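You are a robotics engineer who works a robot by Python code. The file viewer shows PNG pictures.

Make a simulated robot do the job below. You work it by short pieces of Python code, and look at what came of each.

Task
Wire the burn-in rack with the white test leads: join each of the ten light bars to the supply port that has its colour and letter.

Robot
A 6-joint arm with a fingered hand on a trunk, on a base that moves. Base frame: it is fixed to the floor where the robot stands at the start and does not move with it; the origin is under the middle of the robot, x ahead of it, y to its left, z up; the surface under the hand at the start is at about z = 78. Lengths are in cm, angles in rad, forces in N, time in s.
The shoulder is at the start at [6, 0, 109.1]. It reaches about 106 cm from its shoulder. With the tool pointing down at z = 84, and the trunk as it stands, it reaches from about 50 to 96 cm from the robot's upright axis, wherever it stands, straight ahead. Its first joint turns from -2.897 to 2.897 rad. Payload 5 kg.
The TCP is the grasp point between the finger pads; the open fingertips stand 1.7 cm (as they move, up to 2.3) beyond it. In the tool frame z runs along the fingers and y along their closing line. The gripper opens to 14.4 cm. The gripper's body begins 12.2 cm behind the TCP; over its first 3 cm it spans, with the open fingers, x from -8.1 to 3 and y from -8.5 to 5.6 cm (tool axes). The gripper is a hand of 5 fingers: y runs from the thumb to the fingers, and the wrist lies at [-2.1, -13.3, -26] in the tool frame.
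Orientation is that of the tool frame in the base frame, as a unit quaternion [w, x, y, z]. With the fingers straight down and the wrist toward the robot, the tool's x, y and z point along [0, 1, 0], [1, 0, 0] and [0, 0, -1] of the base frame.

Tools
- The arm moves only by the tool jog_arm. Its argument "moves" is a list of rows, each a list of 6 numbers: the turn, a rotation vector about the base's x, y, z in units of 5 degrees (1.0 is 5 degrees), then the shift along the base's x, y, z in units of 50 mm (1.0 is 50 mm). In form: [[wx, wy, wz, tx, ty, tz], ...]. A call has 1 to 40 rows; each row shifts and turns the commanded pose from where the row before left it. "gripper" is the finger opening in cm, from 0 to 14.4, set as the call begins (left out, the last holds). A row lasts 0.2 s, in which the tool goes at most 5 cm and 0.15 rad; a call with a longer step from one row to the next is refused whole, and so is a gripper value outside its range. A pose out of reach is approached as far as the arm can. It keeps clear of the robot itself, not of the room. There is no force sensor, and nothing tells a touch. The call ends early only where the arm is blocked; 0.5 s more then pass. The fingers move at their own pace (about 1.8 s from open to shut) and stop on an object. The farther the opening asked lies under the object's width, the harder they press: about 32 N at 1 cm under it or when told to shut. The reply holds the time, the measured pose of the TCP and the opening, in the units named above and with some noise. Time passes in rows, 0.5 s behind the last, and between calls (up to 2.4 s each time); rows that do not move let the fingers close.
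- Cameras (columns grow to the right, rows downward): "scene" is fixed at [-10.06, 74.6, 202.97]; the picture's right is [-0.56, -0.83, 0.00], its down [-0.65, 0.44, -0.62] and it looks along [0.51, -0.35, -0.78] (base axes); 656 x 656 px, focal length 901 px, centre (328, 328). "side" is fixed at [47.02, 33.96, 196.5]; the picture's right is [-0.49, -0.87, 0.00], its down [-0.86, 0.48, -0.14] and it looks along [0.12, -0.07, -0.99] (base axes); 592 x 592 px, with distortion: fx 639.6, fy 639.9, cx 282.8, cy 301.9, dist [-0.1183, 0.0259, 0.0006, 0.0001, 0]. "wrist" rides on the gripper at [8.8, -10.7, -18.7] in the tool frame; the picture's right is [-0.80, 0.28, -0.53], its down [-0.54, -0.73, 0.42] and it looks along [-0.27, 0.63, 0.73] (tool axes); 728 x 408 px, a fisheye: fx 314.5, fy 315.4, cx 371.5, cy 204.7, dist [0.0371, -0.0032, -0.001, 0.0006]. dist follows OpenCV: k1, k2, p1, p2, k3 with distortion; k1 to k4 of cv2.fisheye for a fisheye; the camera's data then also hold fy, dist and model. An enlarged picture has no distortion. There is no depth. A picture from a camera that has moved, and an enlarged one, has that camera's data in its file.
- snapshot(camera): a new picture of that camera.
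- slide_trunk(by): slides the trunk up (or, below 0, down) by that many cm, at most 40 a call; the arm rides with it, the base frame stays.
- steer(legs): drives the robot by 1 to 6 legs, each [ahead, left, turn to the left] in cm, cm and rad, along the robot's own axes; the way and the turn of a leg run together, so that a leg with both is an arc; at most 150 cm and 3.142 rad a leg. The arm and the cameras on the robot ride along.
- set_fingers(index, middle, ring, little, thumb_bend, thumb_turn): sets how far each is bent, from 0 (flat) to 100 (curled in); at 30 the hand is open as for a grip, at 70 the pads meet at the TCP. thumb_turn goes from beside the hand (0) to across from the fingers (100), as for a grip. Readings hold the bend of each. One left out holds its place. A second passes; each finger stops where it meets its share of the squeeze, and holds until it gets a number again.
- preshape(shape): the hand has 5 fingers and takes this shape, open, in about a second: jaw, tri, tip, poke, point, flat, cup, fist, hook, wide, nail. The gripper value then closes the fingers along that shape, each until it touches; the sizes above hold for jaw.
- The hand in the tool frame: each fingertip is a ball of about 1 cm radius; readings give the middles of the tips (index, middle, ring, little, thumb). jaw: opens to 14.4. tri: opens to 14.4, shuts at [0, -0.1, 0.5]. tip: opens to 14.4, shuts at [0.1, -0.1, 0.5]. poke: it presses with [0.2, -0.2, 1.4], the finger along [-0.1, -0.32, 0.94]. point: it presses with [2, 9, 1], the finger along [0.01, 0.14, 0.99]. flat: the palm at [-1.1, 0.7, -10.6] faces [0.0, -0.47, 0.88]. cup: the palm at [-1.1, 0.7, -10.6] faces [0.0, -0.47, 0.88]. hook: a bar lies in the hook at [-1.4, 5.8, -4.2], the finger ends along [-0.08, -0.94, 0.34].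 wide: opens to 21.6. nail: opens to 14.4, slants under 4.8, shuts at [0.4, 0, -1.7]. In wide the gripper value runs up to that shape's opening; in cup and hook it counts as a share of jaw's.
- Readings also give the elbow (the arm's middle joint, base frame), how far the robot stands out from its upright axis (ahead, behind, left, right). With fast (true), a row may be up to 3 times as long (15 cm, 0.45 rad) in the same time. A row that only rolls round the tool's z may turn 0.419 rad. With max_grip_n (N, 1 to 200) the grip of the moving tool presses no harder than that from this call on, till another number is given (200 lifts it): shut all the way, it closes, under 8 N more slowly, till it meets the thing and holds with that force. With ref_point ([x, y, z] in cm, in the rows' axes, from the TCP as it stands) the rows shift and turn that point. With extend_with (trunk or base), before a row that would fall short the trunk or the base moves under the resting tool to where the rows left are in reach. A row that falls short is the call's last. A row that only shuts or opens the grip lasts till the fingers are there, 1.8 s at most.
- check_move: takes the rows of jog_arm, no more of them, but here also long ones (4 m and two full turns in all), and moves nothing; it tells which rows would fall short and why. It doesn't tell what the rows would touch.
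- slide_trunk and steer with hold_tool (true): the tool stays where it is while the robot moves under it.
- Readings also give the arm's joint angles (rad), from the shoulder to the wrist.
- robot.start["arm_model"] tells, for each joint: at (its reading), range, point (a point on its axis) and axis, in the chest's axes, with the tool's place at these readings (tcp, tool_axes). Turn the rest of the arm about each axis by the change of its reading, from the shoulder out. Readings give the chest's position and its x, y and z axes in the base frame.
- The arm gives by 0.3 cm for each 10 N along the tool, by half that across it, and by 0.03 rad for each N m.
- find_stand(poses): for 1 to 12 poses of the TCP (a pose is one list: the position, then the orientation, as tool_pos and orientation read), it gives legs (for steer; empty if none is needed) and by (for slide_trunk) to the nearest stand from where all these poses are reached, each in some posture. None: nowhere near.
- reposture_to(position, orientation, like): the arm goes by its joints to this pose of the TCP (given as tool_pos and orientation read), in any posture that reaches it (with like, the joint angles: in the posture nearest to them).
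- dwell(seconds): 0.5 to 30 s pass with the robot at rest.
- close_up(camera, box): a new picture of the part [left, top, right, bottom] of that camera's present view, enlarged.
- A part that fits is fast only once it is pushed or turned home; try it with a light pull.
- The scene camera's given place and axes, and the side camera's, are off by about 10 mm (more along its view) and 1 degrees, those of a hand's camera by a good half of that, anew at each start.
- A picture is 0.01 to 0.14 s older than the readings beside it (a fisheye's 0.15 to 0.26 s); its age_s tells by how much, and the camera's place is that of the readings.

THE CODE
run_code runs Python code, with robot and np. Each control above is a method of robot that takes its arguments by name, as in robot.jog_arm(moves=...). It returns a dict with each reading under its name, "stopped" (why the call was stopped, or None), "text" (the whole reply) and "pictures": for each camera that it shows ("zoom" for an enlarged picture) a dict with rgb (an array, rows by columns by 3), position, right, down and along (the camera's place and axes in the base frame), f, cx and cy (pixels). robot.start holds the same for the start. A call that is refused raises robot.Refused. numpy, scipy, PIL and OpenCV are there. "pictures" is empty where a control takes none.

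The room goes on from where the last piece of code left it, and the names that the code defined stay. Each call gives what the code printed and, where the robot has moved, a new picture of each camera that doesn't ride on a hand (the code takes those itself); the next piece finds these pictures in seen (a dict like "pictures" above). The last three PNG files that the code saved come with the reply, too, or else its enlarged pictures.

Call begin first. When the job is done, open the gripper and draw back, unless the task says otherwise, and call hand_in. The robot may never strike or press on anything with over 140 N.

Request:
begin()

```text
The code runs in /workdir/runs/start0.
t: 0.0
tool_pos: [51.03, 9.26, 108.5]
orientation: [0.0, 0.707, 0.708, 0.001]
grip_width: 14.38
shape: jaw
bend: [30.0, 30.0, 30.0, 30.0, 30.0, 97.0]
fingertips: [[0.98, 8.11, 0.52], [-1.65, 8.18, 0.63], [-3.89, 8.37, 0.03], [-6.16, 7.97, -2.7], [-0.02, -8.35, 0.3]]
joint angles: [-0.218, -0.33, 0.0, 2.224, -0.412, 0.726, 0.169]
elbow: [-1.97, -1.89, 143.76]
trunk travel left (down, up): [-50.0, 9.0]
robot x, y, heading: [0.07, -0.01, 0.001]
stands out: [61.8, 31.9, 31.9, 31.9]
chest position: [-0.05, 0.08, 109.1]
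chest axes: [[1.0, 0.0, -0.0003], [0.0, 1.0, -0.0006], [0.0003, 0.0006, 1.0]]
at 0 s; pictures: scene, side
```

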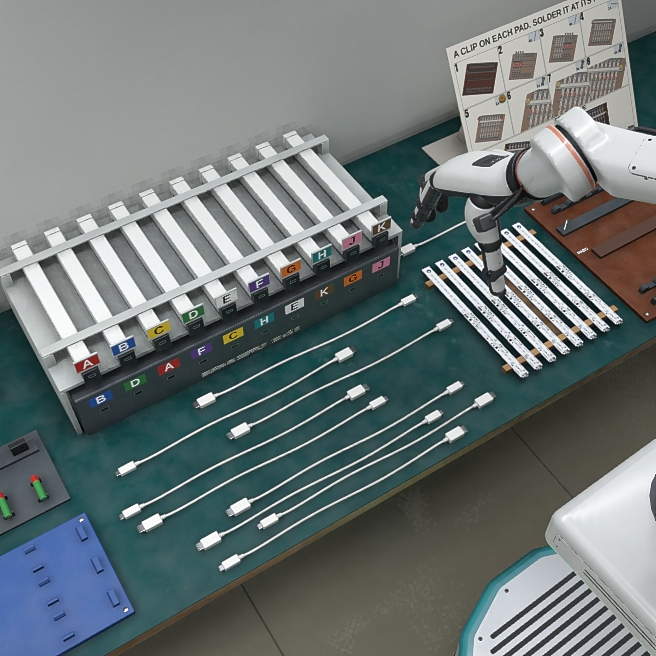

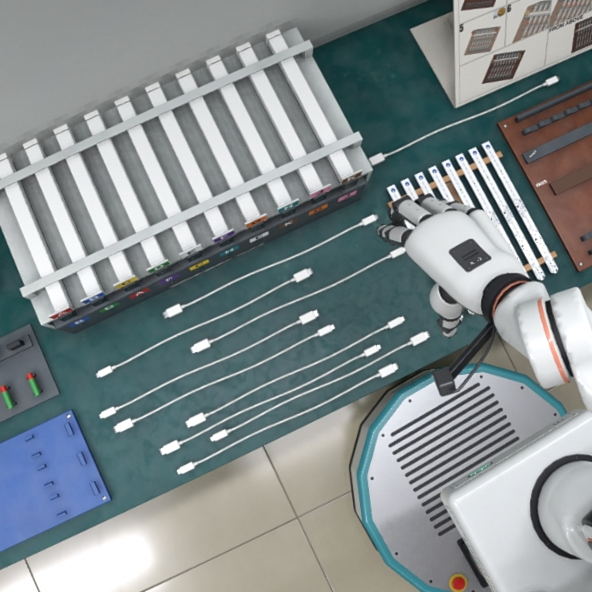

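```python
print(robot.start.keys())
print(robot.start['arm_model'])
for k,v in robot.start['pictures'].items(): print(k,{a:b for a,b in v.items() if a!='rgb'})
r=robot.close_up(camera='scene',box=[60,300,260,450])
r=robot.close_up(camera='scene',box=[230,200,430,350])
r=robot.close_up(camera='scene',box=[100,420,300,600])
print(r['text'])
```

```text
dict_keys(['stopped', 'text', 't', 'tool_pos', 'orientation', 'grip_width', 'shape', 'bend', 'fingertips', 'joint angles', 'elbow', 'trunk travel left (down, up)', 'robot x, y, heading', 'stands out', 'chest position', 'chest axes', 'pictures', 'arm_model'])
{'at': [-0.21834, -0.32987, 0.0, 2.22337, -0.41155, 0.72658, 0.16982], 'range': [[-2.86234, 2.86234], [-1.46608, 2.05949], [0.0, 0.0], [0.03491, 2.56563], [-2.86234, 2.86234], [-2.86234, 2.86234], [-3.00197, 3.00197]], 'point': [[5.97, -0.05, -17.14], [5.97, -0.06, 0.03], [2.61, -0.81, 10.06], [-1.61, -1.76, 34.76], [11.75, 1.21, 34.31], [37.59, 6.94, 25.47], [41.8, 6.95, 19.88]], 'axis': [[0.0003, 0.0006, -1.0], [-0.2166, 0.9763, 0.0005], [0.0, 0.0, 0.0], [-0.2166, 0.9763, 0.0005], [0.9259, 0.2055, -0.3169], [0.1841, 0.854, -0.4866], [0.6021, 0.0009, -0.7984]], 'slides': [False, False, False, False, False, False, False], 'tcp': [50.93, 9.1, -0.54], 'tool_axes': [[-0.0003, 1.0, 0.001], [1.0, 0.0003, 0.0003], [0.0003, 0.001, -1.0]]}
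scene {'position': array([-10.06,  74.6 , 202.97]), 'right': array([-0.5641, -0.8257,  0.    ]), 'down': array([-0.6468,  0.4419, -0.6216]), 'along': array([ 0.5133, -0.3507, -0.7833]), 'f': 901.2, 'cx': 328.0, 'cy': 328.0, 'age_s': 0.021}
wrist {'position': array([ 40.27,  17.95, 127.28]), 'right': array([ 0.2854, -0.7961,  0.5337]), 'down': array([-0.7249, -0.5436, -0.4231]), 'along': array([ 0.6269, -0.2661, -0.7322]), 'f': 314.5, 'cx': 371.5, 'cy': 204.7, 'fy': 315.4, 'dist': array([ 0.0371, -0.0032, -0.001 ,  0.0006]), 'model': 'fisheye', 'age_s': 0.174}
side {'position': array([ 47.02,  33.96, 196.5 ]), 'right': array([-0.4878, -0.8729,  0.    ]), 'down': array([-0.864 ,  0.4828, -0.1427]), 'along': array([ 0.1245, -0.0696, -0.9898]), 'f': 639.6, 'cx': 282.8, 'cy': 301.9, 'fy': 639.9, 'dist': array([-1.183e-01,  2.590e-02,  6.000e-04,  1.000e-04,  0.000e+00]), 'model': 'radial', 'age_s': 0.017}
3.28 times; it has an f, cx and cy of its own
at 0 s; pictures: 002_zoom.png, 003_zoom.png, 004_zoom.png
```

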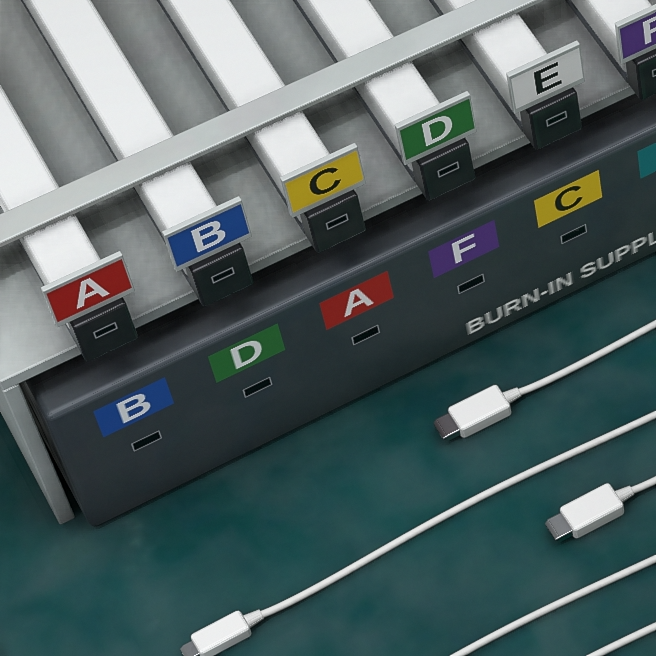

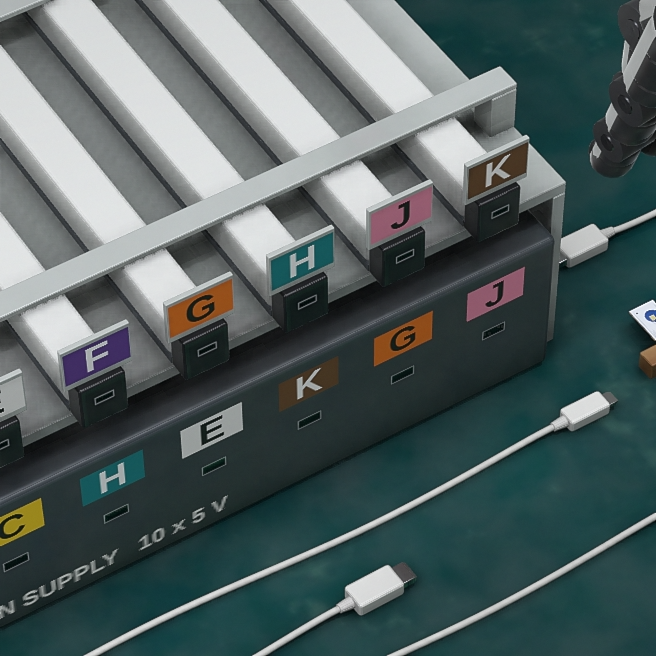

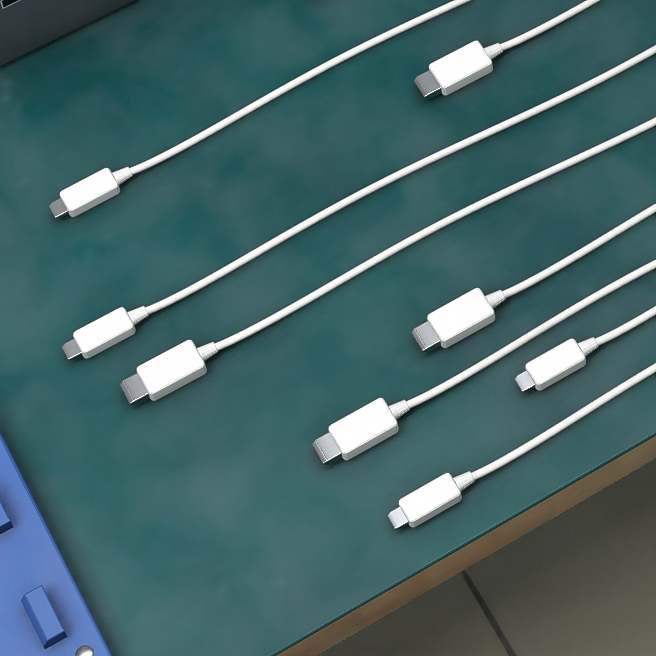

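```python
r=robot.close_up(camera='scene',box=[70,340,150,420])
r=robot.close_up(camera='scene',box=[110,480,190,560])
r=robot.close_up(camera='scene',box=[410,380,500,470])
```

```text
at 0 s; pictures: 005_zoom.png, 006_zoom.png, 007_zoom.png
```

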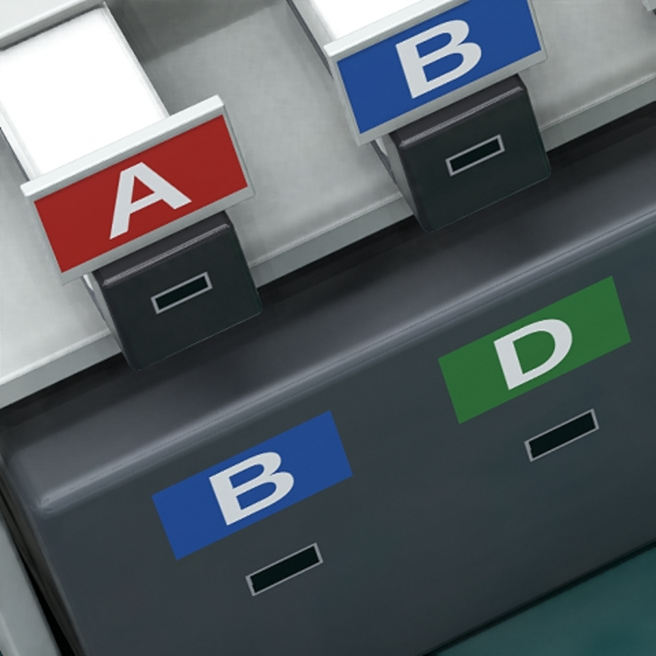

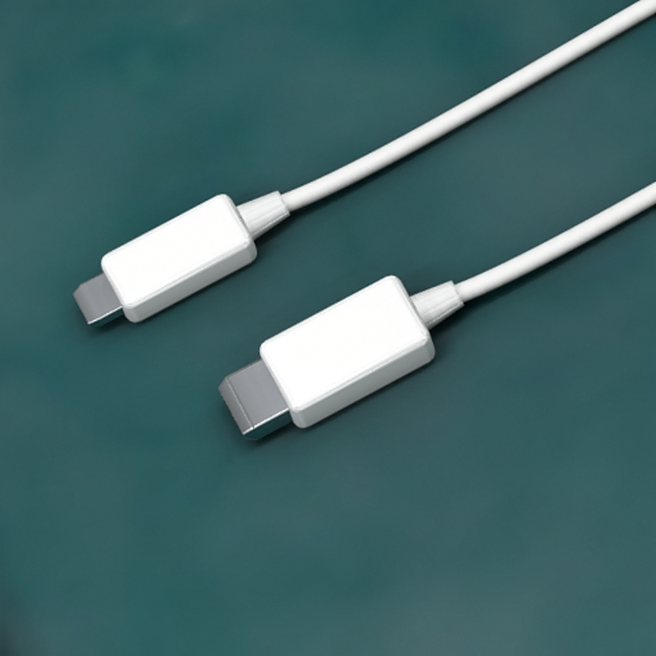

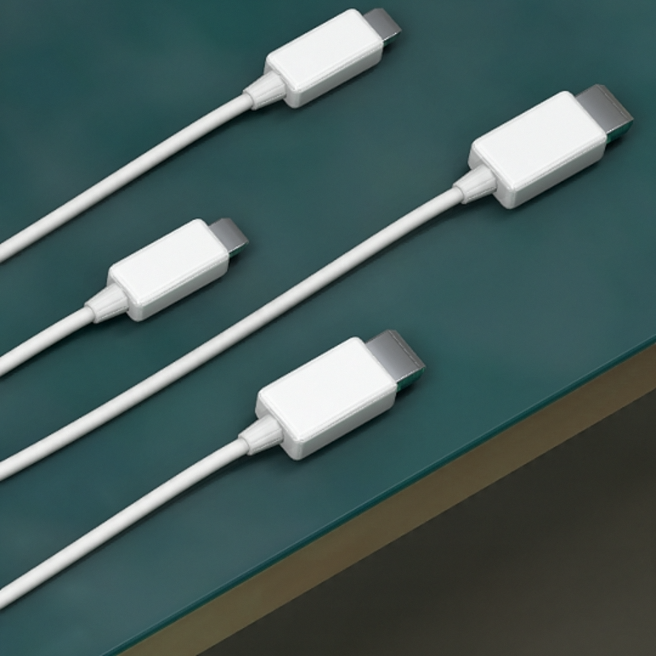

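```python
import cv2
from PIL import Image
from scipy.spatial.transform import Rotation as Rot
from scipy.optimize import least_squares
np.set_printoptions(precision=3,suppress=True,linewidth=150)
def camR(c): return np.array([c['right'],c['down'],c['along']],float)
def ray(c,uv):
    uv=np.array(uv,float).reshape(-1,1,2)
    K=np.array([[c['f'],0,c['cx']],[0,c.get('fy',c['f']),c['cy']],[0,0,1]])
    m=c.get('model')
    if m=='fisheye': n=cv2.fisheye.undistortPoints(uv,K,np.array(c['dist']))
    elif m=='radial': n=cv2.undistortPoints(uv,K,np.array(c['dist']))
    else: n=cv2.undistortPoints(uv,K,None)
    n=n.reshape(-1,2); d=np.c_[n,np.ones(len(n))]@camR(c)
    d/=np.linalg.norm(d,axis=1)[:,None]
    return d[0] if len(d)==1 else d
def proj(c,P):
    P=np.array(P,float).reshape(-1,3); q=(P-c['position'])@camR(c).T
    K=np.array([[c['f'],0,c['cx']],[0,c.get('fy',c['f']),c['cy']],[0,0,1]])
    m=c.get('model')
    if m=='fisheye': u=cv2.fisheye.projectPoints(q.reshape(-1,1,3),np.zeros(3),np.zeros(3),K,np.array(c['dist']))[0]
    else: u=cv2.projectPoints(q.reshape(-1,1,3),np.zeros(3),np.zeros(3),K,np.array(c['dist']) if m=='radial' else None)[0]
    u=u.reshape(-1,2); return u[0] if len(u)==1 else u
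def onz(c,uv,z):
    d=ray(c,uv); p=np.array(c['position']); 
    if d.ndim==1: return p+d*(z-p[2])/d[2]
    return p+d*((z-p[2])/d[:,2])[:,None]
def tri(obs):
    A=np.zeros((3,3));b=np.zeros(3)
    for c,uv in obs:
        d=ray(c,uv);M=np.eye(3)-np.outer(d,d);A+=M;b+=M@c['position']
    P=np.linalg.solve(A,b)
    return P,[round(float(np.linalg.norm(np.cross(P-c['position'],ray(c,uv)))),2) for c,uv in obs]
def save(im,name): Image.fromarray(im).save(name)
S0=robot.start['pictures']['scene'];D0=robot.start['pictures']['side']
for a,b in [((206,400),(173,311)),((408,300),(369,219)),((126,467),(104,372)),((344,354),(303,275)),((131,511),(108,413)),((231,562),(186,468)),((484,400),(420,339)),((87,364),(60,314)),((382,227),(350,178)),((101,399),(83,321)),((381,265),(347,197))]:
    print(a,tri([(S0,a),(D0,b)]))
print(onz(D0,(377,158),78.5),onz(D0,(551,80),78.5))
save(robot.start['pictures']['wrist']['rgb'],'w.png')
r=robot.close_up(camera='side',box=[30,230,170,370]);save(r['pictures']['zoom']['rgb'],'a.png')
r=robot.close_up(camera='side',box=[280,110,420,250]);save(r['pictures']['zoom']['rgb'],'b.png')
```

```text
(206, 400) (array([70.265, 44.295, 78.708]), [0.09, 0.09])
(408, 300) (array([67.588,  4.066, 80.108]), [0.16, 0.16])
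(126, 467) (array([66.502, 60.898, 78.478]), [0.13, 0.13])
(344, 354) (array([64.404, 20.173, 79.67 ]), [0.2, 0.2])
(131, 511) (array([59.441, 63.72 , 78.15 ]), [0.22, 0.22])
(231, 562) (array([43.647, 55.523, 78.589]), [0.37, 0.37])
(484, 400) (array([43.408,  7.278, 80.613]), [0.0, 0.0])
(87, 364) (array([75.905, 59.515, 94.174]), [0.04, 0.04])
(382, 227) (array([72.13 ,  7.491, 96.634]), [0.12, 0.12])
(101, 399) (array([75.633, 59.051, 84.656]), [0.29, 0.29])
(381, 265) (array([71.616,  7.457, 87.793]), [0.21, 0.21])
[77.596 -4.106 78.5  ] [ 75.089 -44.334  78.5  ]
at 0 s; pictures: w.png, a.png, b.png
```

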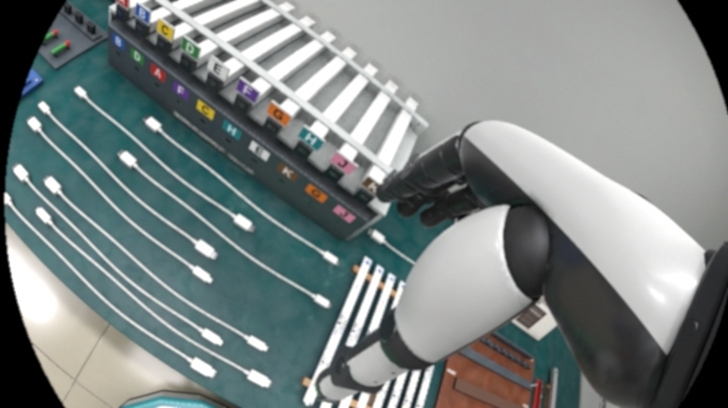

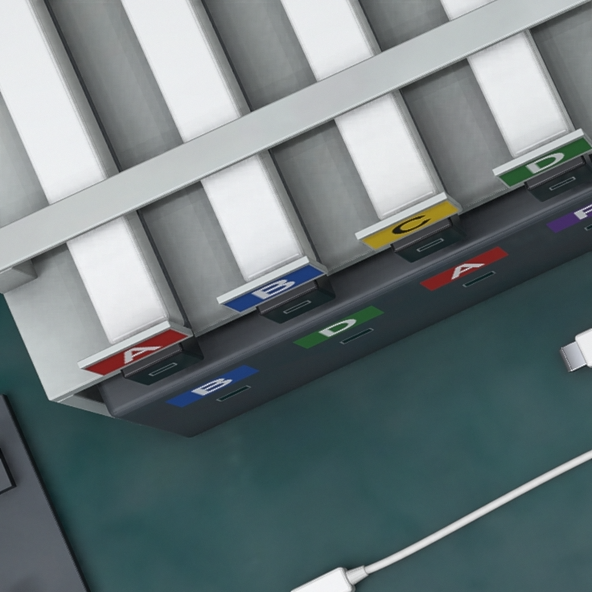

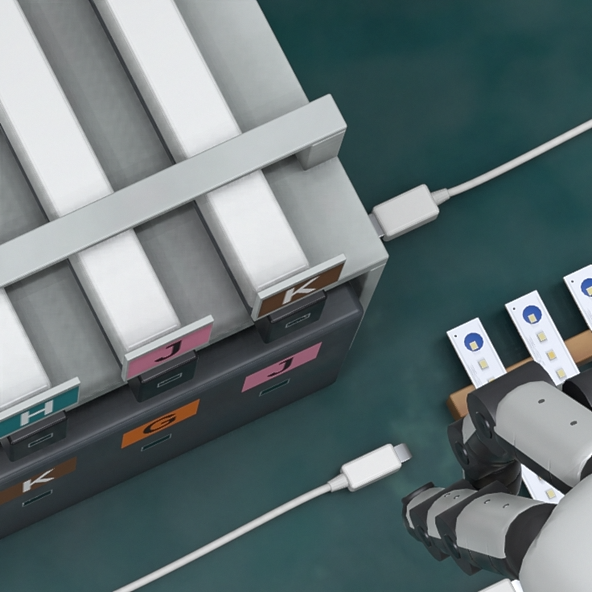

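```python
def show(r,keys=('tool_pos','orientation','grip_width','bend','fingertips','stopped')):
    print({k:(np.round(r[k],3).tolist() if k!='stopped' else r[k]) for k in keys})
def snap(c): return robot.snapshot(camera=c)['pictures'][c]
def zoom(c,box): return robot.close_up(camera=c,box=[float(b) for b in box])['pictures']['zoom']
ims=[]
for sh in ['tip','nail']:
    r=robot.preshape(shape=sh);show(r)
    for g in [4.0,1.6]:
        r=robot.jog_arm(moves=[[0]*6],gripper=g);show(r)
    w=snap('wrist');z=zoom('scene',[400,130,580,310])
    ims.append(np.hstack([cv2.resize(w['rgb'],(728,408)),cv2.resize(z['rgb'],(408,408))]))
save(np.vstack(ims),'a.png')
print(r['text']); print(r['pictures'].keys())
```

```text
{'tool_pos': [51.03, 9.29, 108.53], 'orientation': [0.001, 0.707, 0.708, 0.0], 'grip_width': 13.99, 'bend': [32.0, 90.0, 94.0, 92.0, 31.0, 97.0], 'fingertips': [[0.14, 7.62, 0.59], [-1.26, -0.52, -5.99], [-3.68, -1.03, -7.61], [-5.17, -1.33, -7.82], [-0.02, -8.35, 0.3]], 'stopped': None}
{'tool_pos': [51.04, 9.29, 108.5], 'orientation': [0.0, 0.707, 0.708, 0.001], 'grip_width': 3.96, 'bend': [60.0, 93.0, 95.0, 96.0, 59.0, 100.0], 'fingertips': [[0.15, 2.81, 0.57], [-1.27, -0.65, -6.71], [-3.49, -1.09, -7.94], [-5.19, -1.18, -8.83], [0.04, -3.1, 0.38]], 'stopped': None}
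{'tool_pos': [51.04, 9.29, 108.5], 'orientation': [0.0, 0.707, 0.708, 0.001], 'grip_width': 1.5, 'bend': [66.0, 93.0, 95.0, 96.0, 66.0, 100.0], 'fingertips': [[0.13, 1.66, 0.49], [-1.19, -0.54, -6.65], [-3.49, -1.09, -7.94], [-5.19, -1.18, -8.83], [0.0, -2.01, 0.41]], 'stopped': None}
{'tool_pos': [51.04, 9.29, 108.5], 'orientation': [0.0, 0.707, 0.708, 0.001], 'grip_width': 13.8, 'bend': [31.0, 93.0, 95.0, 96.0, 29.0, 97.0], 'fingertips': [[-0.03, 7.82, 0.56], [-1.19, -0.54, -6.65], [-3.49, -1.09, -7.94], [-5.19, -1.18, -8.83], [-0.04, -8.19, 0.33]], 'stopped': None}
{'tool_pos': [51.04, 9.29, 108.5], 'orientation': [0.0, 0.707, 0.708, 0.001], 'grip_width': 3.8, 'bend': [71.0, 94.0, 96.0, 97.0, 49.0, 100.0], 'fingertips': [[0.34, 2.53, -1.76], [-1.18, -0.5, -6.84], [-3.45, -0.94, -8.03], [-5.11, -1.11, -8.93], [0.35, -2.64, -2.02]], 'stopped': None}
{'tool_pos': [51.04, 9.29, 108.5], 'orientation': [0.0, 0.707, 0.708, 0.001], 'grip_width': 1.31, 'bend': [73.0, 93.0, 95.0, 96.0, 50.0, 100.0], 'fingertips': [[0.4, 1.81, -1.6], [-1.13, -0.5, -6.68], [-3.45, -1.02, -7.74], [-5.23, -1.26, -8.77], [0.28, -1.84, -1.81]], 'stopped': None}
t: 9.3
tool_pos: [51.04, 9.29, 108.5]
orientation: [0.0, 0.707, 0.708, 0.001]
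grip_width: 1.31
shape: nail
bend: [73.0, 93.0, 95.0, 96.0, 50.0, 100.0]
fingertips: [[0.4, 1.81, -1.6], [-1.13, -0.5, -6.68], [-3.45, -1.02, -7.74], [-5.23, -1.26, -8.77], [0.28, -1.84, -1.81]]
joint angles: [-0.22, -0.33, 0.0, 2.222, -0.414, 0.728, 0.171]
elbow: [-1.71, -1.72, 143.68]
joints allow a turn about the tool's z of: [3.665, -0.175]
trunk travel left (down, up): [-50.0, 9.0]
robot x, y, heading: [0.07, -0.01, 0.001]
stands out: [58.8, 31.9, 31.9, 31.9]
chest position: [-0.05, 0.08, 109.1]
chest axes: [[1.0, 0.0, -0.0003], [0.0, 1.0, -0.0005], [0.0003, 0.0005, 1.0]]
dict_keys([])
at 9 s; pictures: scene, side, a.png
```

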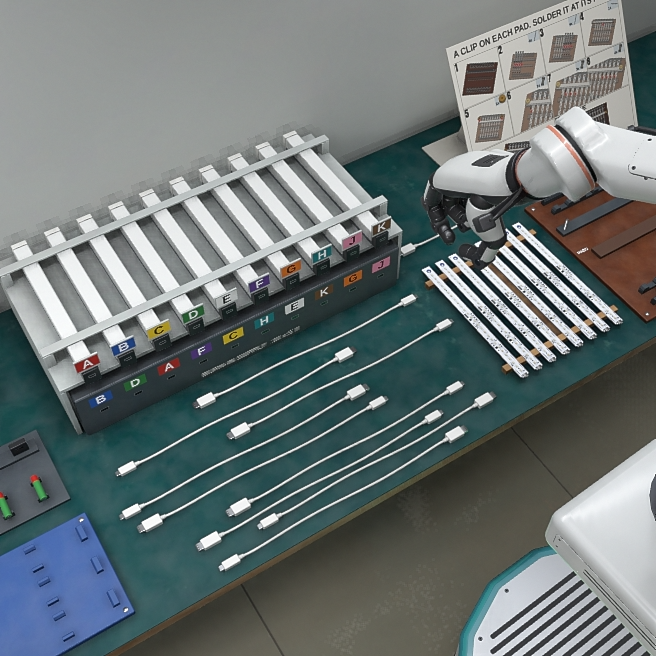

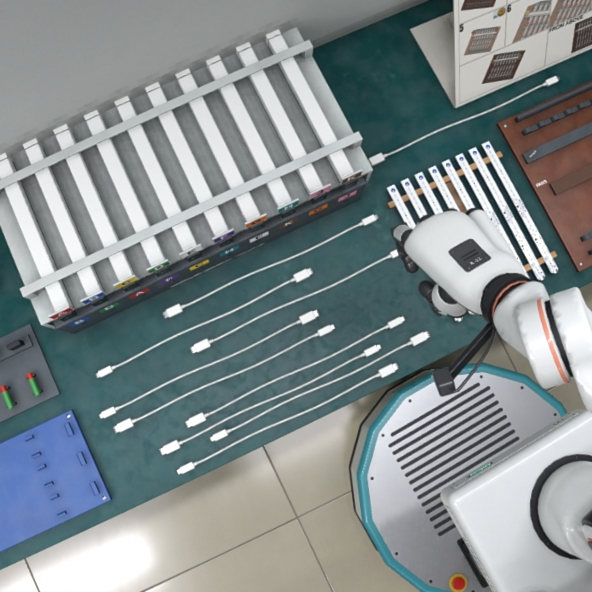

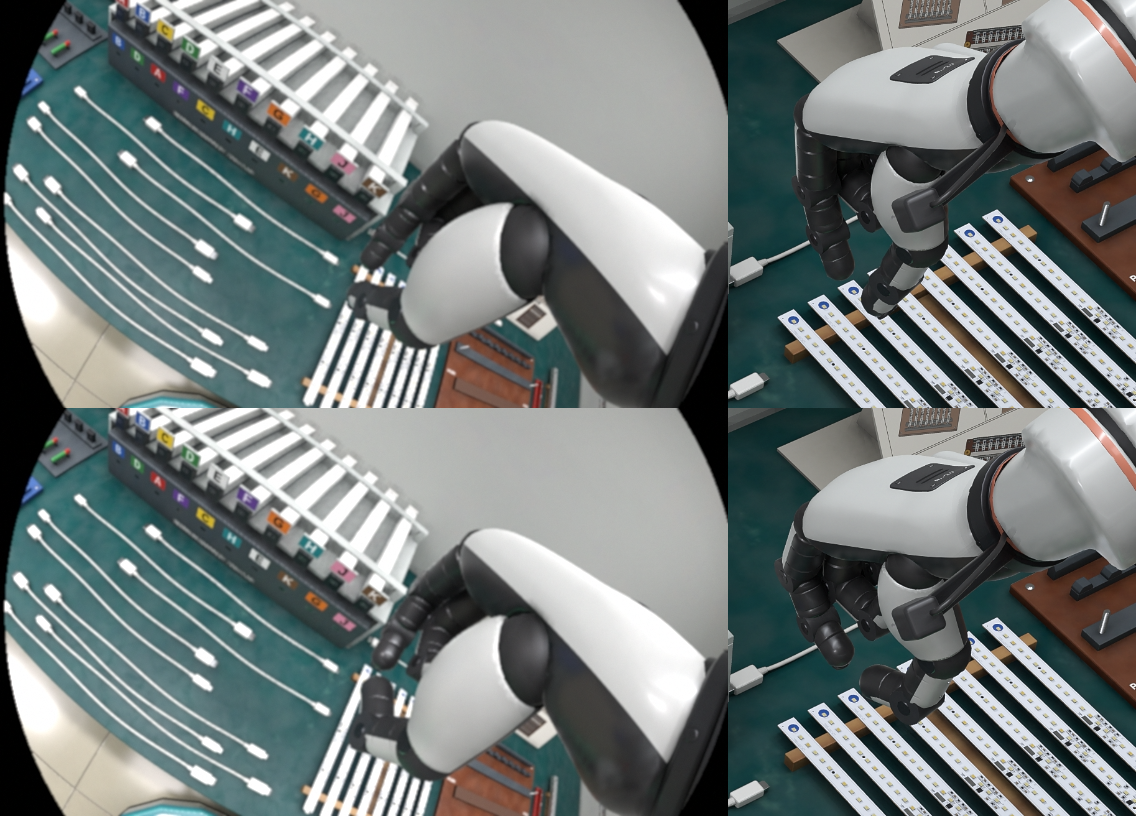

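```python
AM=robot.start['arm_model']
def q2R(q): return Rot.from_quat([q[1],q[2],q[3],q[0]]).as_matrix()
def R2q(R): q=Rot.from_matrix(R).as_quat(); return [float(q[3]),float(q[0]),float(q[1]),float(q[2])]
def rv(v): return Rot.from_rotvec(v).as_matrix()
def lg(R): return Rot.from_matrix(R).as_rotvec()
_ax=np.array(AM['axis'],float);_pt=np.array(AM['point'],float);_at=np.array(AM['at']);_rg=np.array(AM['range'])
_ax=_ax/np.maximum(np.linalg.norm(_ax,axis=1),1e-9)[:,None]
_R0=Rot.from_matrix(np.array(AM['tool_axes']).T).as_matrix();_p0=np.array(AM['tcp'])
JI=[0,1,3,4,5,6]
def fk(q,full=False):
    R=np.eye(3);t=np.zeros(3);pts=[];axs=[]
    for i in JI:
        pts.append(R@_pt[i]+t);axs.append(R@_ax[i])
        Ri=rv(_ax[i]*(q[i]-_at[i]));t=t+R@(_pt[i]-Ri@_pt[i]);R=R@Ri
    if full: return R@_p0+t,R@_R0,np.array(pts),np.array(axs)
    return R@_p0+t,R@_R0
def ik(p,R,q0,it=60):
    q=np.array(q0,float)
    for k in range(it):
        pp,RR,pts,axs=fk(q,True)
        e=np.r_[p-pp,30*lg(R@RR.T)]
        if np.linalg.norm(e)<0.02: break
        J=np.r_[np.cross(axs,pp-pts).T,30*axs.T]
        d=np.linalg.solve(J.T@J+0.5*np.eye(6),J.T@e)
        d*=min(1,0.4/np.abs(d).max());q[JI]+=d;q=np.clip(q,_rg[:,0],_rg[:,1])
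    return q,np.linalg.norm(e)
def Rt(yaw,pitch=0,roll=0):
    # tool x heads along yaw (deg), pitch>0 leans the wrist toward tool -x (fingers point toward +x)
    B=np.array([[1,0,0],[0,-1,0],[0,0,-1.]])
    return rv([0,0,np.radians(yaw)])@rv([np.radians(roll),0,0])@rv([0,-np.radians(pitch),0])@B
q=np.array(r['joint angles']);print(fk(q),Rt(90))
ch=np.array([0,30,109.1])
for yaw,pit in [(0,0),(0,30),(0,45),(180,0),(180,-30),(180,-45),(90,0),(90,30),(-90,0),(-90,30),(90,-30),(-90,-30)]:
    qq=q.copy();ok=[]
    for s in np.linspace(0,1,12):
        qq,e=ik(np.array([68,30,86])-ch,Rt(90+(yaw-90)*s,pit*s),qq);ok.append(e)
    print(yaw,pit,qq,round(max(ok),2))
z=zoom('wrist',[320,200,440,320]);save(z['rgb'],'a.png');print({a:b for a,b in z.items() if a!='rgb'},z['rgb'].shape)
z=zoom('scene',[410,190,520,300]);save(z['rgb'],'b.png')
```

```text
(array([50.945,  9.14 , -0.473]), array([[-0.001,  1.   ,  0.001],
       [ 1.   ,  0.001,  0.   ],
       [ 0.   ,  0.001, -1.   ]])) [[ 0.  1.  0.]
 [ 1. -0.  0.]
 [ 0.  0. -1.]]
0 0 [-0.22   0.714  0.     1.496 -1.087  1.41   1.735] 0.01
0 30 [-0.277  0.526  0.     1.967 -1.484  0.955  2.743] 0.02
0 45 [-0.304  0.539  0.     2.12  -1.906  0.983  3.002] 9.48
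180 0 [ 0.204  0.823  0.     1.303  0.241  1.481 -2.499] 0.02
180 -30 [ 0.255  0.553  0.     1.845  0.901  0.979 -3.002] 3.92
180 -45 [ 0.272  0.502  0.     2.029  1.303  0.956 -3.002] 19.96
90 0 [ 0.042  0.427  0.     1.975  0.231  0.112 -0.32 ] 0.01
90 30 [ 0.295  0.561  0.     1.903  1.258  0.692 -1.521] 0.02
-90 0 [-0.029  1.22   0.     0.582 -1.068  2.627  2.086] 0.01
-90 30 [-0.559  2.059  0.     0.035 -2.585  2.723 -3.002] 50.95
90 -30 [-0.227  0.5    0.     1.936 -1.604  0.647  1.114] 0.02
-90 -30 [-0.668  2.059  0.     0.035 -2.363  2.391 -3.002] 81.5
{'position': array([ 40.28,  17.98, 127.28]), 'right': array([ 0.285, -0.796,  0.534]), 'down': array([-0.725, -0.544, -0.423]), 'along': array([ 0.627, -0.267, -0.732]), 'f': 1810.5, 'cx': 311.3, 'cy': 27.8, 'age_s': 0.177} (728, 728, 3)
at 9 s; pictures: a.png, b.png
```

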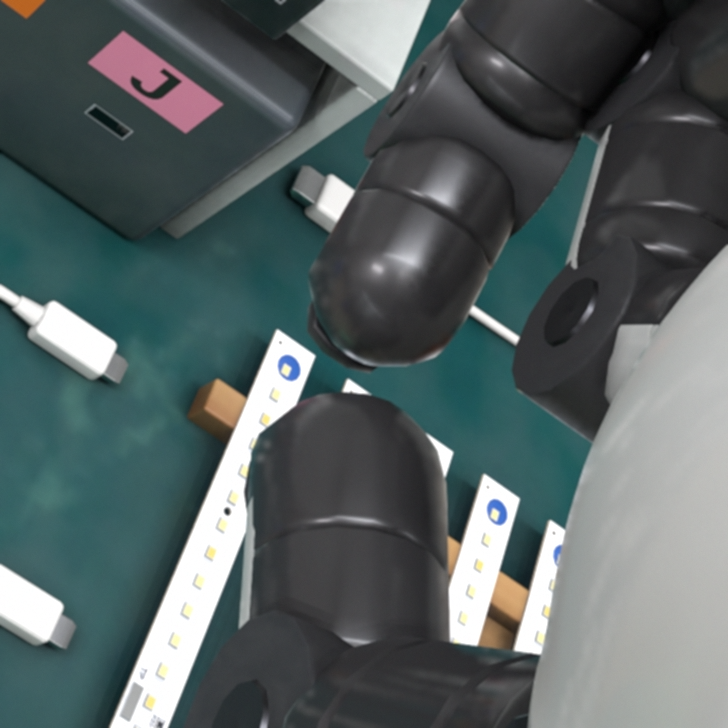

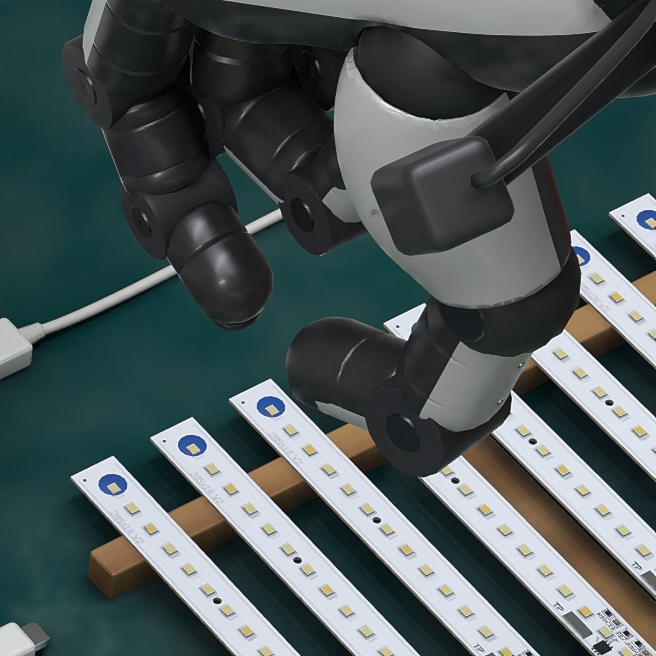

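```python
import pickle
TILES={'scene':[],'side':[]}
for i in range(5):
    s=(i*2+0.5)/9
    cx=95+(381-95)*s; cy=388+(253-388)*s
    TILES['scene'].append(zoom('scene',[cx-55,cy-58,cx+55,cy+52]))
    cx=75+(348-75)*s; cy=318+(190-318)*s
    TILES['side'].append(zoom('side',[cx-50,cy-50,cx+50,cy+50]))
save(np.vstack([np.hstack([cv2.resize(t['rgb'],(300,300)) for t in TILES[k]]) for k in TILES]),'a.png')
robot.preshape(shape='tip')
robot.jog_arm(moves=[[0]*6],gripper=3.0)
r=robot.steer(legs=[[0,28,0]]);print(r['text'])
```

```text
t: 15.1
tool_pos: [51.06, 36.94, 108.38]
orientation: [0.001, 0.707, 0.708, 0.0]
grip_width: 3.15
shape: tip
bend: [61.0, 93.0, 95.0, 96.0, 61.0, 100.0]
fingertips: [[0.14, 2.5, 0.39], [-1.38, -0.6, -6.69], [-3.45, -1.05, -7.92], [-5.07, -1.23, -8.73], [-0.01, -2.63, 0.39]]
joint angles: [-0.22, -0.33, 0.0, 2.222, -0.414, 0.728, 0.173]
elbow: [-1.33, 26.01, 143.69]
trunk travel left (down, up): [-50.0, 9.0]
robot x, y, heading: [-0.11, 27.63, -0.001]
stands out: [57.2, 31.9, 31.9, 31.9]
chest position: [0.02, 27.72, 109.03]
chest axes: [[1.0, 0.0, -0.0003], [0.0, 1.0, -0.0006], [0.0003, 0.0006, 1.0]]
at 15 s; pictures: scene, side, a.png
```

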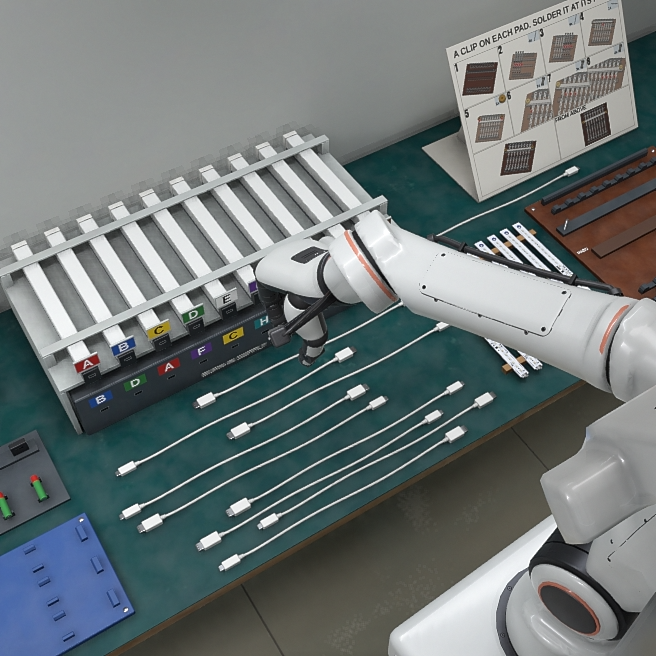

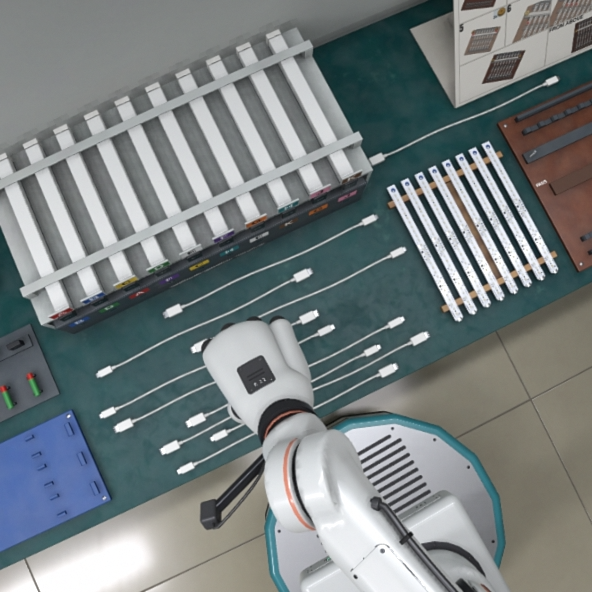

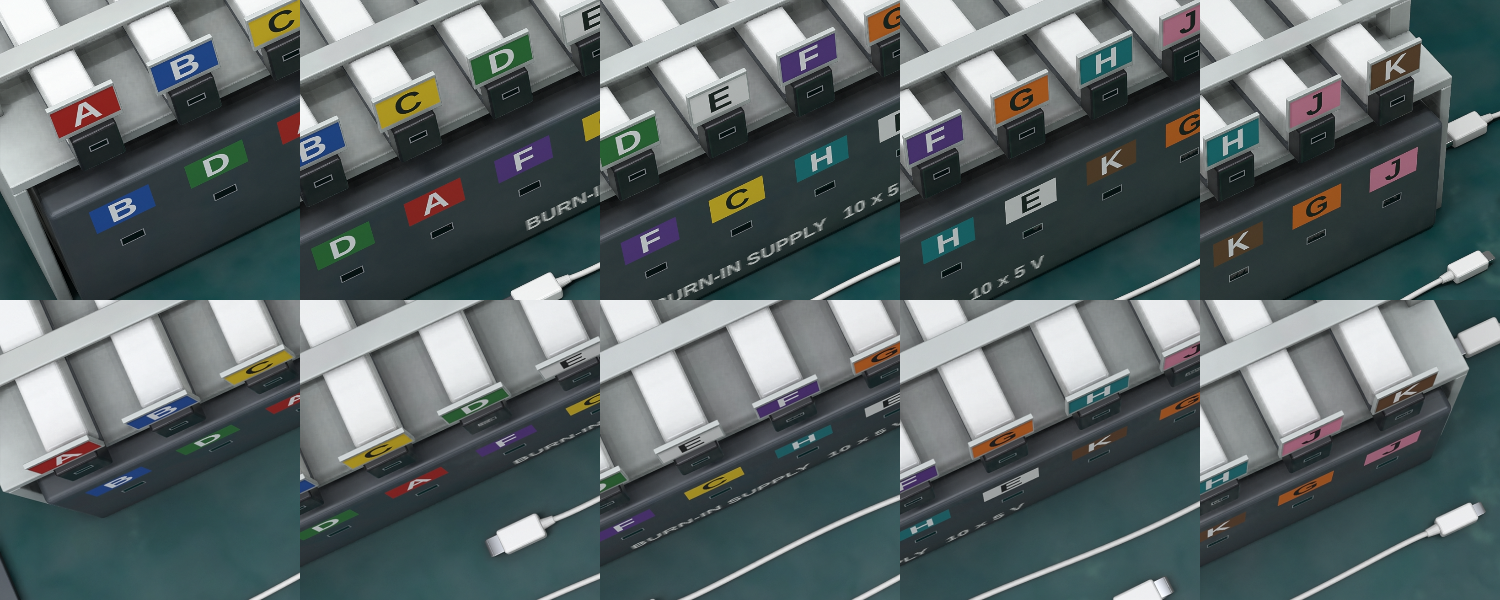

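```python
ST={'r':r}
def upd(r): ST['r']=r; return r
def pose(r=None):
    r=r or ST['r']; return np.array(r['tool_pos'],float),q2R(r['orientation'])
def rows_to(p0,R0,p1,R1,step=3.0,ang=0.12):
    d=np.array(p1,float)-p0;w=lg(R1@R0.T)
    n=int(max(1,np.ceil(max(np.linalg.norm(d)/step,np.linalg.norm(w)/ang))))
    return [list(map(float,np.r_[w/n/np.radians(5),d/n/5]))]*n
def jog(rows,**k):
    for i in range(0,len(rows),40):
        r=upd(robot.jog_arm(moves=rows[i:i+40],**k))
        if r['stopped']: print('STOPPED',r['stopped']); break
    return r
def goto(p,R=None,step=3.0,ang=0.12,**k):
    p0,R0=pose(); R=R0 if R is None else R
    r=jog(rows_to(p0,R0,p,R,step,ang),**k)
    pp,RR=pose();e=np.linalg.norm(pp-p);a=np.linalg.norm(lg(RR@R.T))
    if e>0.4 or a>0.03: print('off by',pp-p,round(a,3))
    return r
def simpath(wps,q=None,ch=None):
    r=ST['r'];q=np.array(r['joint angles'] if q is None else q,float)
    Rc=np.array(r['chest axes']).T;ch=np.array(r['chest position'] if ch is None else ch)
    p0,R0=fk(q);p0=Rc@p0+ch;R0=Rc@R0;worst=0;mar=9
    for p1,R1 in wps:
        w=lg(R1@R0.T);n=int(max(2,np.linalg.norm(w)/0.12,np.linalg.norm(p1-p0)/4))
        for s in np.linspace(0,1,n+1)[1:]:
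            q,e=ik(Rc.T@(p0+(np.array(p1)-p0)*s-ch),Rc.T@rv(w*s)@R0,q);worst=max(worst,e)
            mar=min(mar,np.min(np.minimum(q-_rg[:,0],_rg[:,1]-q)[JI]))
        p0,R0=np.array(p1,float),R1
    return q,round(worst,2),round(mar,2)
r=robot.snapshot(camera='wrist');print(r.keys())
w=r['pictures']['wrist'];p,R=pose()
print(R.T@(w['position']-p),camR(w)@R)
CP=[([55,36,100],Rt(90)),([55,30,96],Rt(60,25)),([58,45,98],Rt(30,30)),([60,33,96],Rt(0,30)),([60,15,96],Rt(20,35)),([58,12,98],Rt(80,0)),([60,45,98],Rt(110,-10))]
q=None
for c in CP:
    q,e,m=simpath([(np.array(c[0],float),c[1])],q);print(q,e,m)
```

```text
dict_keys(['stopped', 'text', 'taken', 'pictures'])
[  8.849 -10.771 -18.868] [[-0.797  0.284 -0.533]
 [-0.541 -0.727  0.422]
 [-0.268  0.625  0.733]]
[-0.172 -0.126  0.     2.26  -0.392  0.442  0.288] 0.0 0.31
[ 0.07  -0.137  0.     2.483  0.834  0.061 -0.246] 0.02 0.08
[-0.584  0.057  0.     2.251  2.205 -0.87  -0.235] 0.01 0.09
[-0.445  0.203  0.     2.128  2.43  -1.159  0.048] 0.0 0.33
[ 0.171  0.011  0.     2.411  1.357 -0.363 -0.028] 0.01 0.15
[ 0.376  0.028  0.     2.126  2.862 -0.353 -3.002] 15.62 0.0
[-0.355  0.095  0.     2.075  2.814 -0.403 -2.735] 0.0 0.01
at 15 s; pictures: none, as the robot has not moved
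```

```python
# rough port model
def rough(i,row):
    s=i/9
    return np.array([75.7-4.0*s,59.2-51.8*s,(83.0 if row==0 else 91.5)+2.6*s])
def wtiles(pts,half=45):
    w=snap('wrist');out=[]
    for P in pts:
        u=proj(w,P)
        if half<u[0]<728-half and half*0.5<u[1]<408-half*0.5:
            y0=np.clip(u[1]-half,0,408-2*half)
            out.append(zoom('wrist',[u[0]-half,y0,u[0]+half,y0+2*half]))
    return w,out
VIEWS=[]
def calview():
    upd(robot.dwell(seconds=0.5))
    r=ST['r']
    w,t=wtiles([(rough(i+0.5,0)+rough(i+0.5,1))/2 for i in (0,2,4,6,8)],half=60)
    VIEWS.append(dict(r=r,w=w,t=t));print(len(t),r['tool_pos'],r['joint angles'])
CP=[([60,36,102],Rt(90,-10)),([62,22,100],Rt(60,0)),([64,42,99],Rt(35,10)),([61,33,96],Rt(5,25)),([62,15,96],Rt(10,25))]
q=None
for c in CP:
    q,e,m=simpath([(np.array(c[0],float),c[1])],q);print(q,e,m)
goto(*CP[0]);calview()
v=VIEWS[-1]
save(v['w']['rgb'],'a.png');save(np.hstack([cv2.resize(t['rgb'],(300,300)) for t in v['t']]),'b.png')
```

```text
[-0.259  0.01   0.     2.065 -0.756  0.625  0.475] 0.01 0.41
[ 0.019  0.069  0.     2.05  -0.776  0.607  0.814] 0.0 0.49
[-0.446  0.256  0.     1.862 -1.093  1.069  1.651] 0.01 0.52
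[-0.404  0.209  0.     2.083 -1.282  1.118  2.371] 0.0 0.48
[ 0.043  0.124  0.     2.194 -1.346  0.689  2.259] 0.0 0.37
5 [59.93, 36.03, 102.0] [-0.255, 0.003, 0.0, 2.07, -0.744, 0.621, 0.464]
at 17 s; pictures: scene, side, a.png, b.png
```

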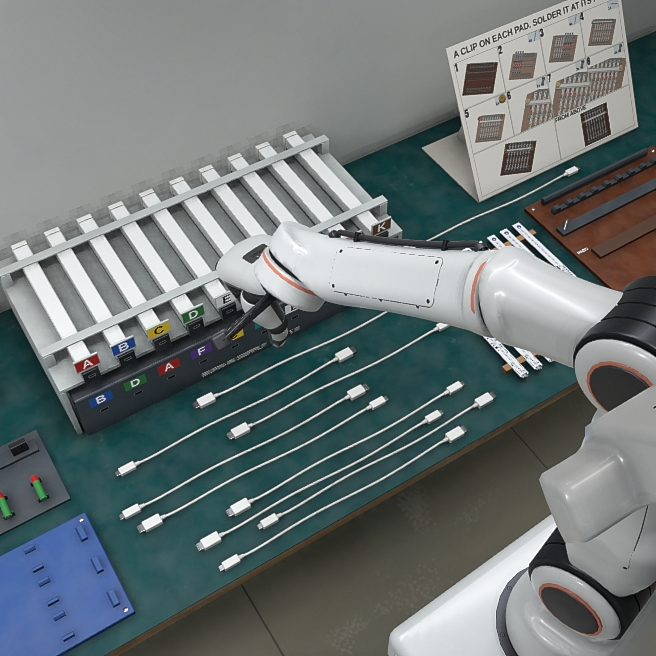

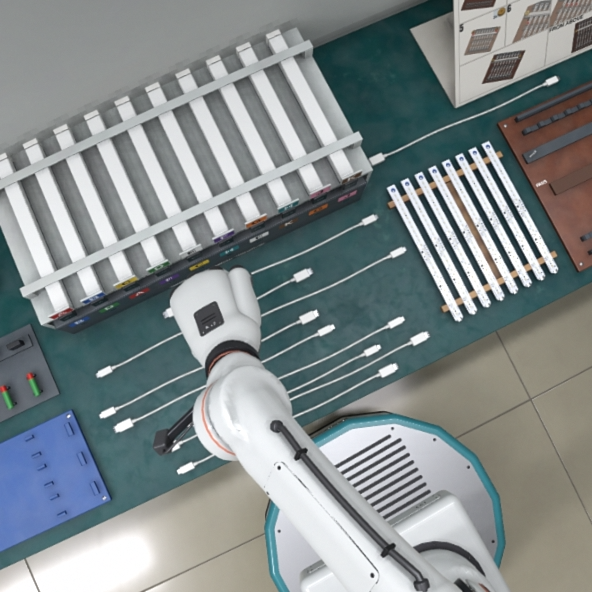

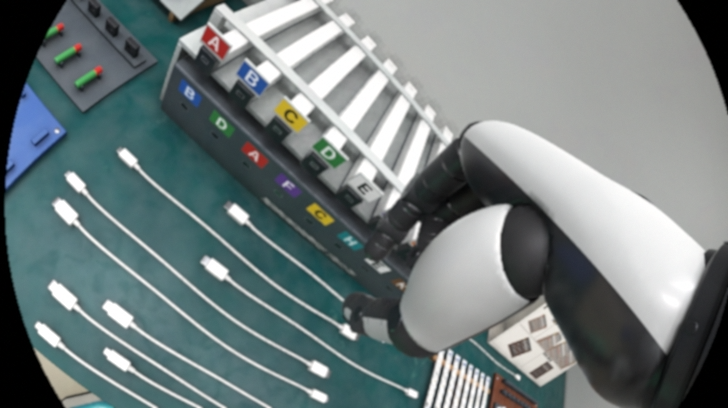

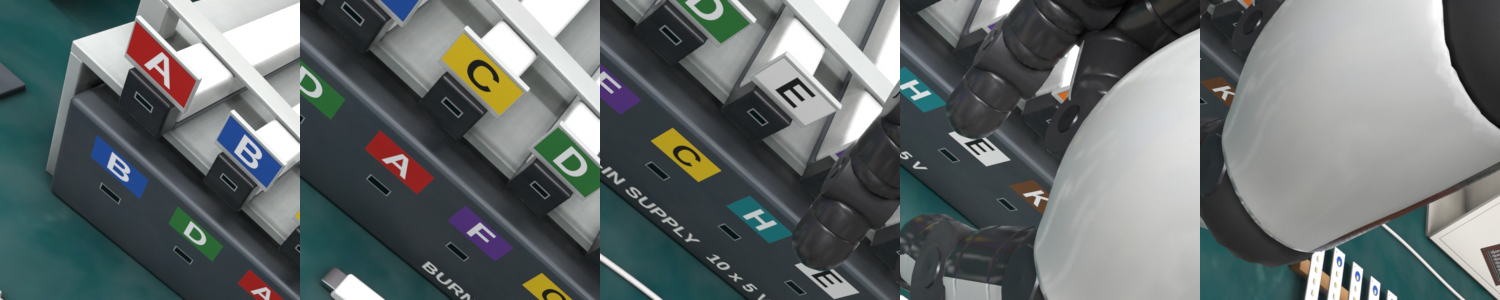

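```python
CP2=CP[1:]+[([58,8,93],Rt(45,10)),([56,5,92],Rt(85,-15)),([56,25,91],Rt(85,-15)),([56,45,91],Rt(70,-5)),([63,55,93],Rt(15,20)),([62,40,90],Rt(0,25))]
q=None
for c in CP2:
    q,e,m=simpath([(np.array(c[0],float),c[1])],q);print(q,e,m)
for c in CP2[:4]:
    goto(*c);calview()
save(np.vstack([np.hstack([cv2.resize(v['w']['rgb'],(546,306)) for v in VIEWS[k:k+2]]) for k in (1,3)]),'a.png')
```

```text
[ 0.023  0.068  0.     2.055 -0.776  0.601  0.815] 0.0 0.48
[-0.444  0.253  0.     1.87  -1.094  1.063  1.656] 0.01 0.52
[-0.401  0.207  0.     2.09  -1.284  1.113  2.377] 0.0 0.48
[ 0.047  0.123  0.     2.198 -1.352  0.684  2.266] 0.0 0.37
[ 0.38   0.126  0.     2.208 -0.693  0.214  1.005] 0.01 0.33
[ 0.431  0.138  0.     2.21   0.049  0.119 -0.537] 0.02 0.36
[-0.081  0.072  0.     2.325 -1.316  0.382  1.084] 0.02 0.24
[-0.529  0.211  0.     2.133 -1.181  0.762  1.414] 0.0 0.27
[-0.715  0.532  0.     1.667 -1.194  1.333  2.205] 0.0 0.47
[-0.536  0.442  0.     1.932 -1.266  1.218  2.527] 0.0 0.47
4 [61.89, 21.95, 100.15] [0.019, 0.061, 0.0, 2.054, -0.78, 0.611, 0.813]
5 [64.06, 41.88, 99.04] [-0.443, 0.253, 0.0, 1.862, -1.093, 1.07, 1.641]
4 [61.1, 32.95, 96.05] [-0.403, 0.206, 0.0, 2.087, -1.285, 1.112, 2.379]
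2 [61.88, 15.05, 95.91] [0.044, 0.119, 0.0, 2.203, -1.354, 0.688, 2.271]
at 26 s; pictures: scene, side, a.png
```

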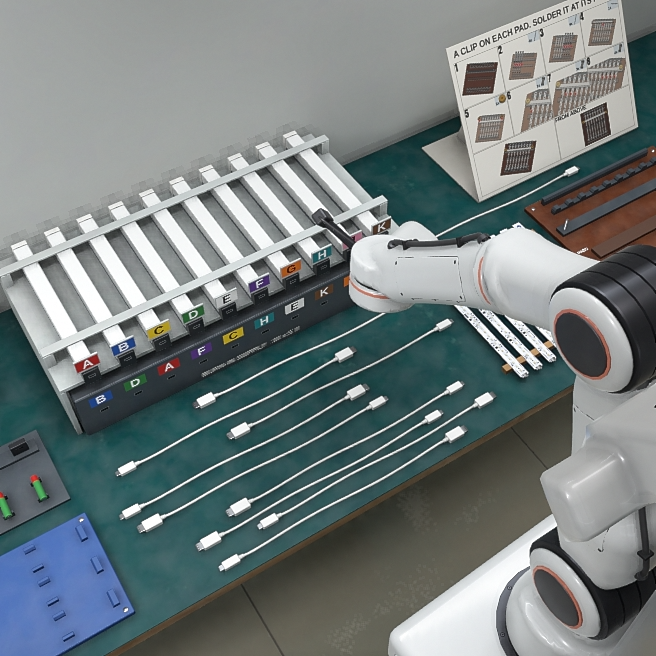

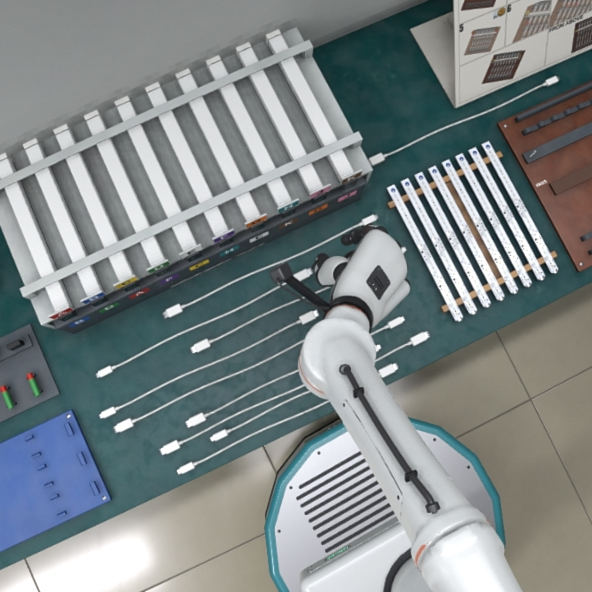

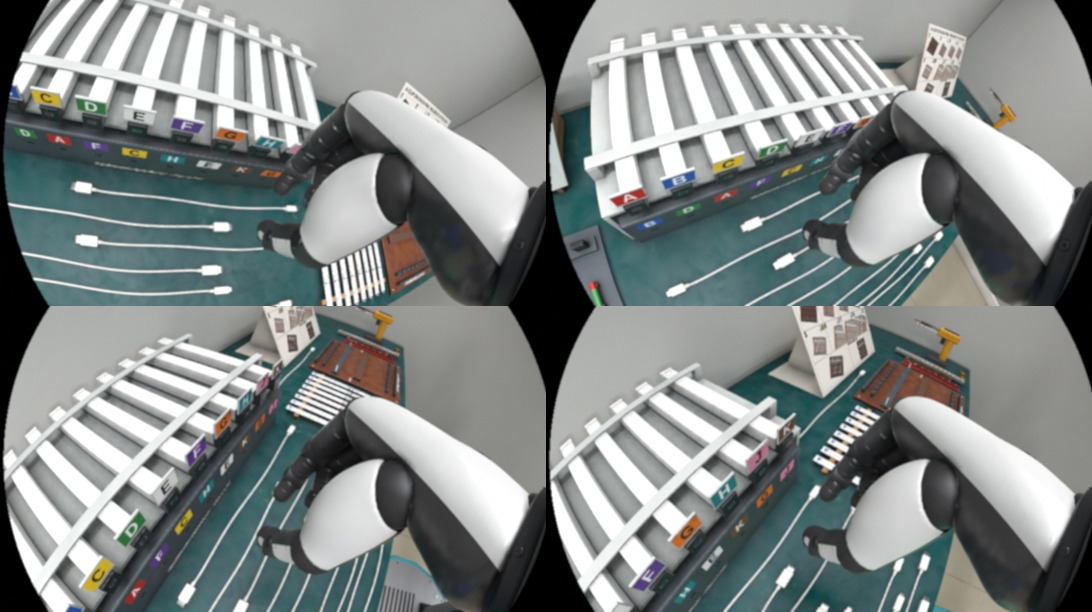

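```python
for c in CP2[4:]:
    goto(*c);calview()
def rectify(c,o,ex,ey,w,h,res=0.02):
    nx,ny=int(round(w/res)),int(round(h/res))
    X,Y=np.meshgrid((np.arange(nx)-(nx-1)/2)*res,(np.arange(ny)-(ny-1)/2)*res)
    P=o+X[...,None]*ex+Y[...,None]*ey
    if c.get('model'): u=proj(c,P.reshape(-1,3)).reshape(ny,nx,2)
    else:
        q=(P-c['position'])@camR(c).T;u=np.stack([c['f']*q[...,0]/q[...,2]+c['cx'],c.get('fy',c['f'])*q[...,1]/q[...,2]+c['cy']],-1)
    u=(u-PO).astype(np.float32)
    return cv2.remap(c['rgb'],u[...,0],u[...,1],cv2.INTER_LINEAR)
PO=0.5
ey=np.array([0,0,-1.]);ex=(rough(9,0)-rough(0,0))*[1,1,0];ex/=np.linalg.norm(ex)
o=np.array([73.7,33.3,88.])
def mosaic(ts,res=0.05):
    out=None
    for t in ts:
        im=rectify(t,o,ex,ey,64,20,res); out=im if out is None else np.where(im.sum(2,keepdims=True)>0,im,out)
    return out
save(np.vstack([mosaic(TILES['scene']),mosaic(VIEWS[7]['t']),mosaic(VIEWS[8]['t'])]),'a.png')
```

```text
2 [58.09, 7.86, 93.06] [0.379, 0.122, 0.0, 2.204, -0.656, 0.223, 0.963]
1 [55.89, 5.11, 92.06] [0.424, 0.131, 0.0, 2.215, -0.052, 0.122, -0.428]
3 [55.99, 24.99, 90.96] [-0.086, 0.072, 0.0, 2.323, -1.311, 0.387, 1.075]
5 [56.05, 45.16, 91.03] [-0.534, 0.211, 0.0, 2.129, -1.182, 0.766, 1.414]
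5 [62.88, 55.03, 92.94] [-0.714, 0.525, 0.0, 1.674, -1.197, 1.33, 2.204]
4 [61.97, 39.84, 89.93] [-0.531, 0.435, 0.0, 1.934, -1.257, 1.215, 2.522]
at 40 s; pictures: scene, side, a.png
```

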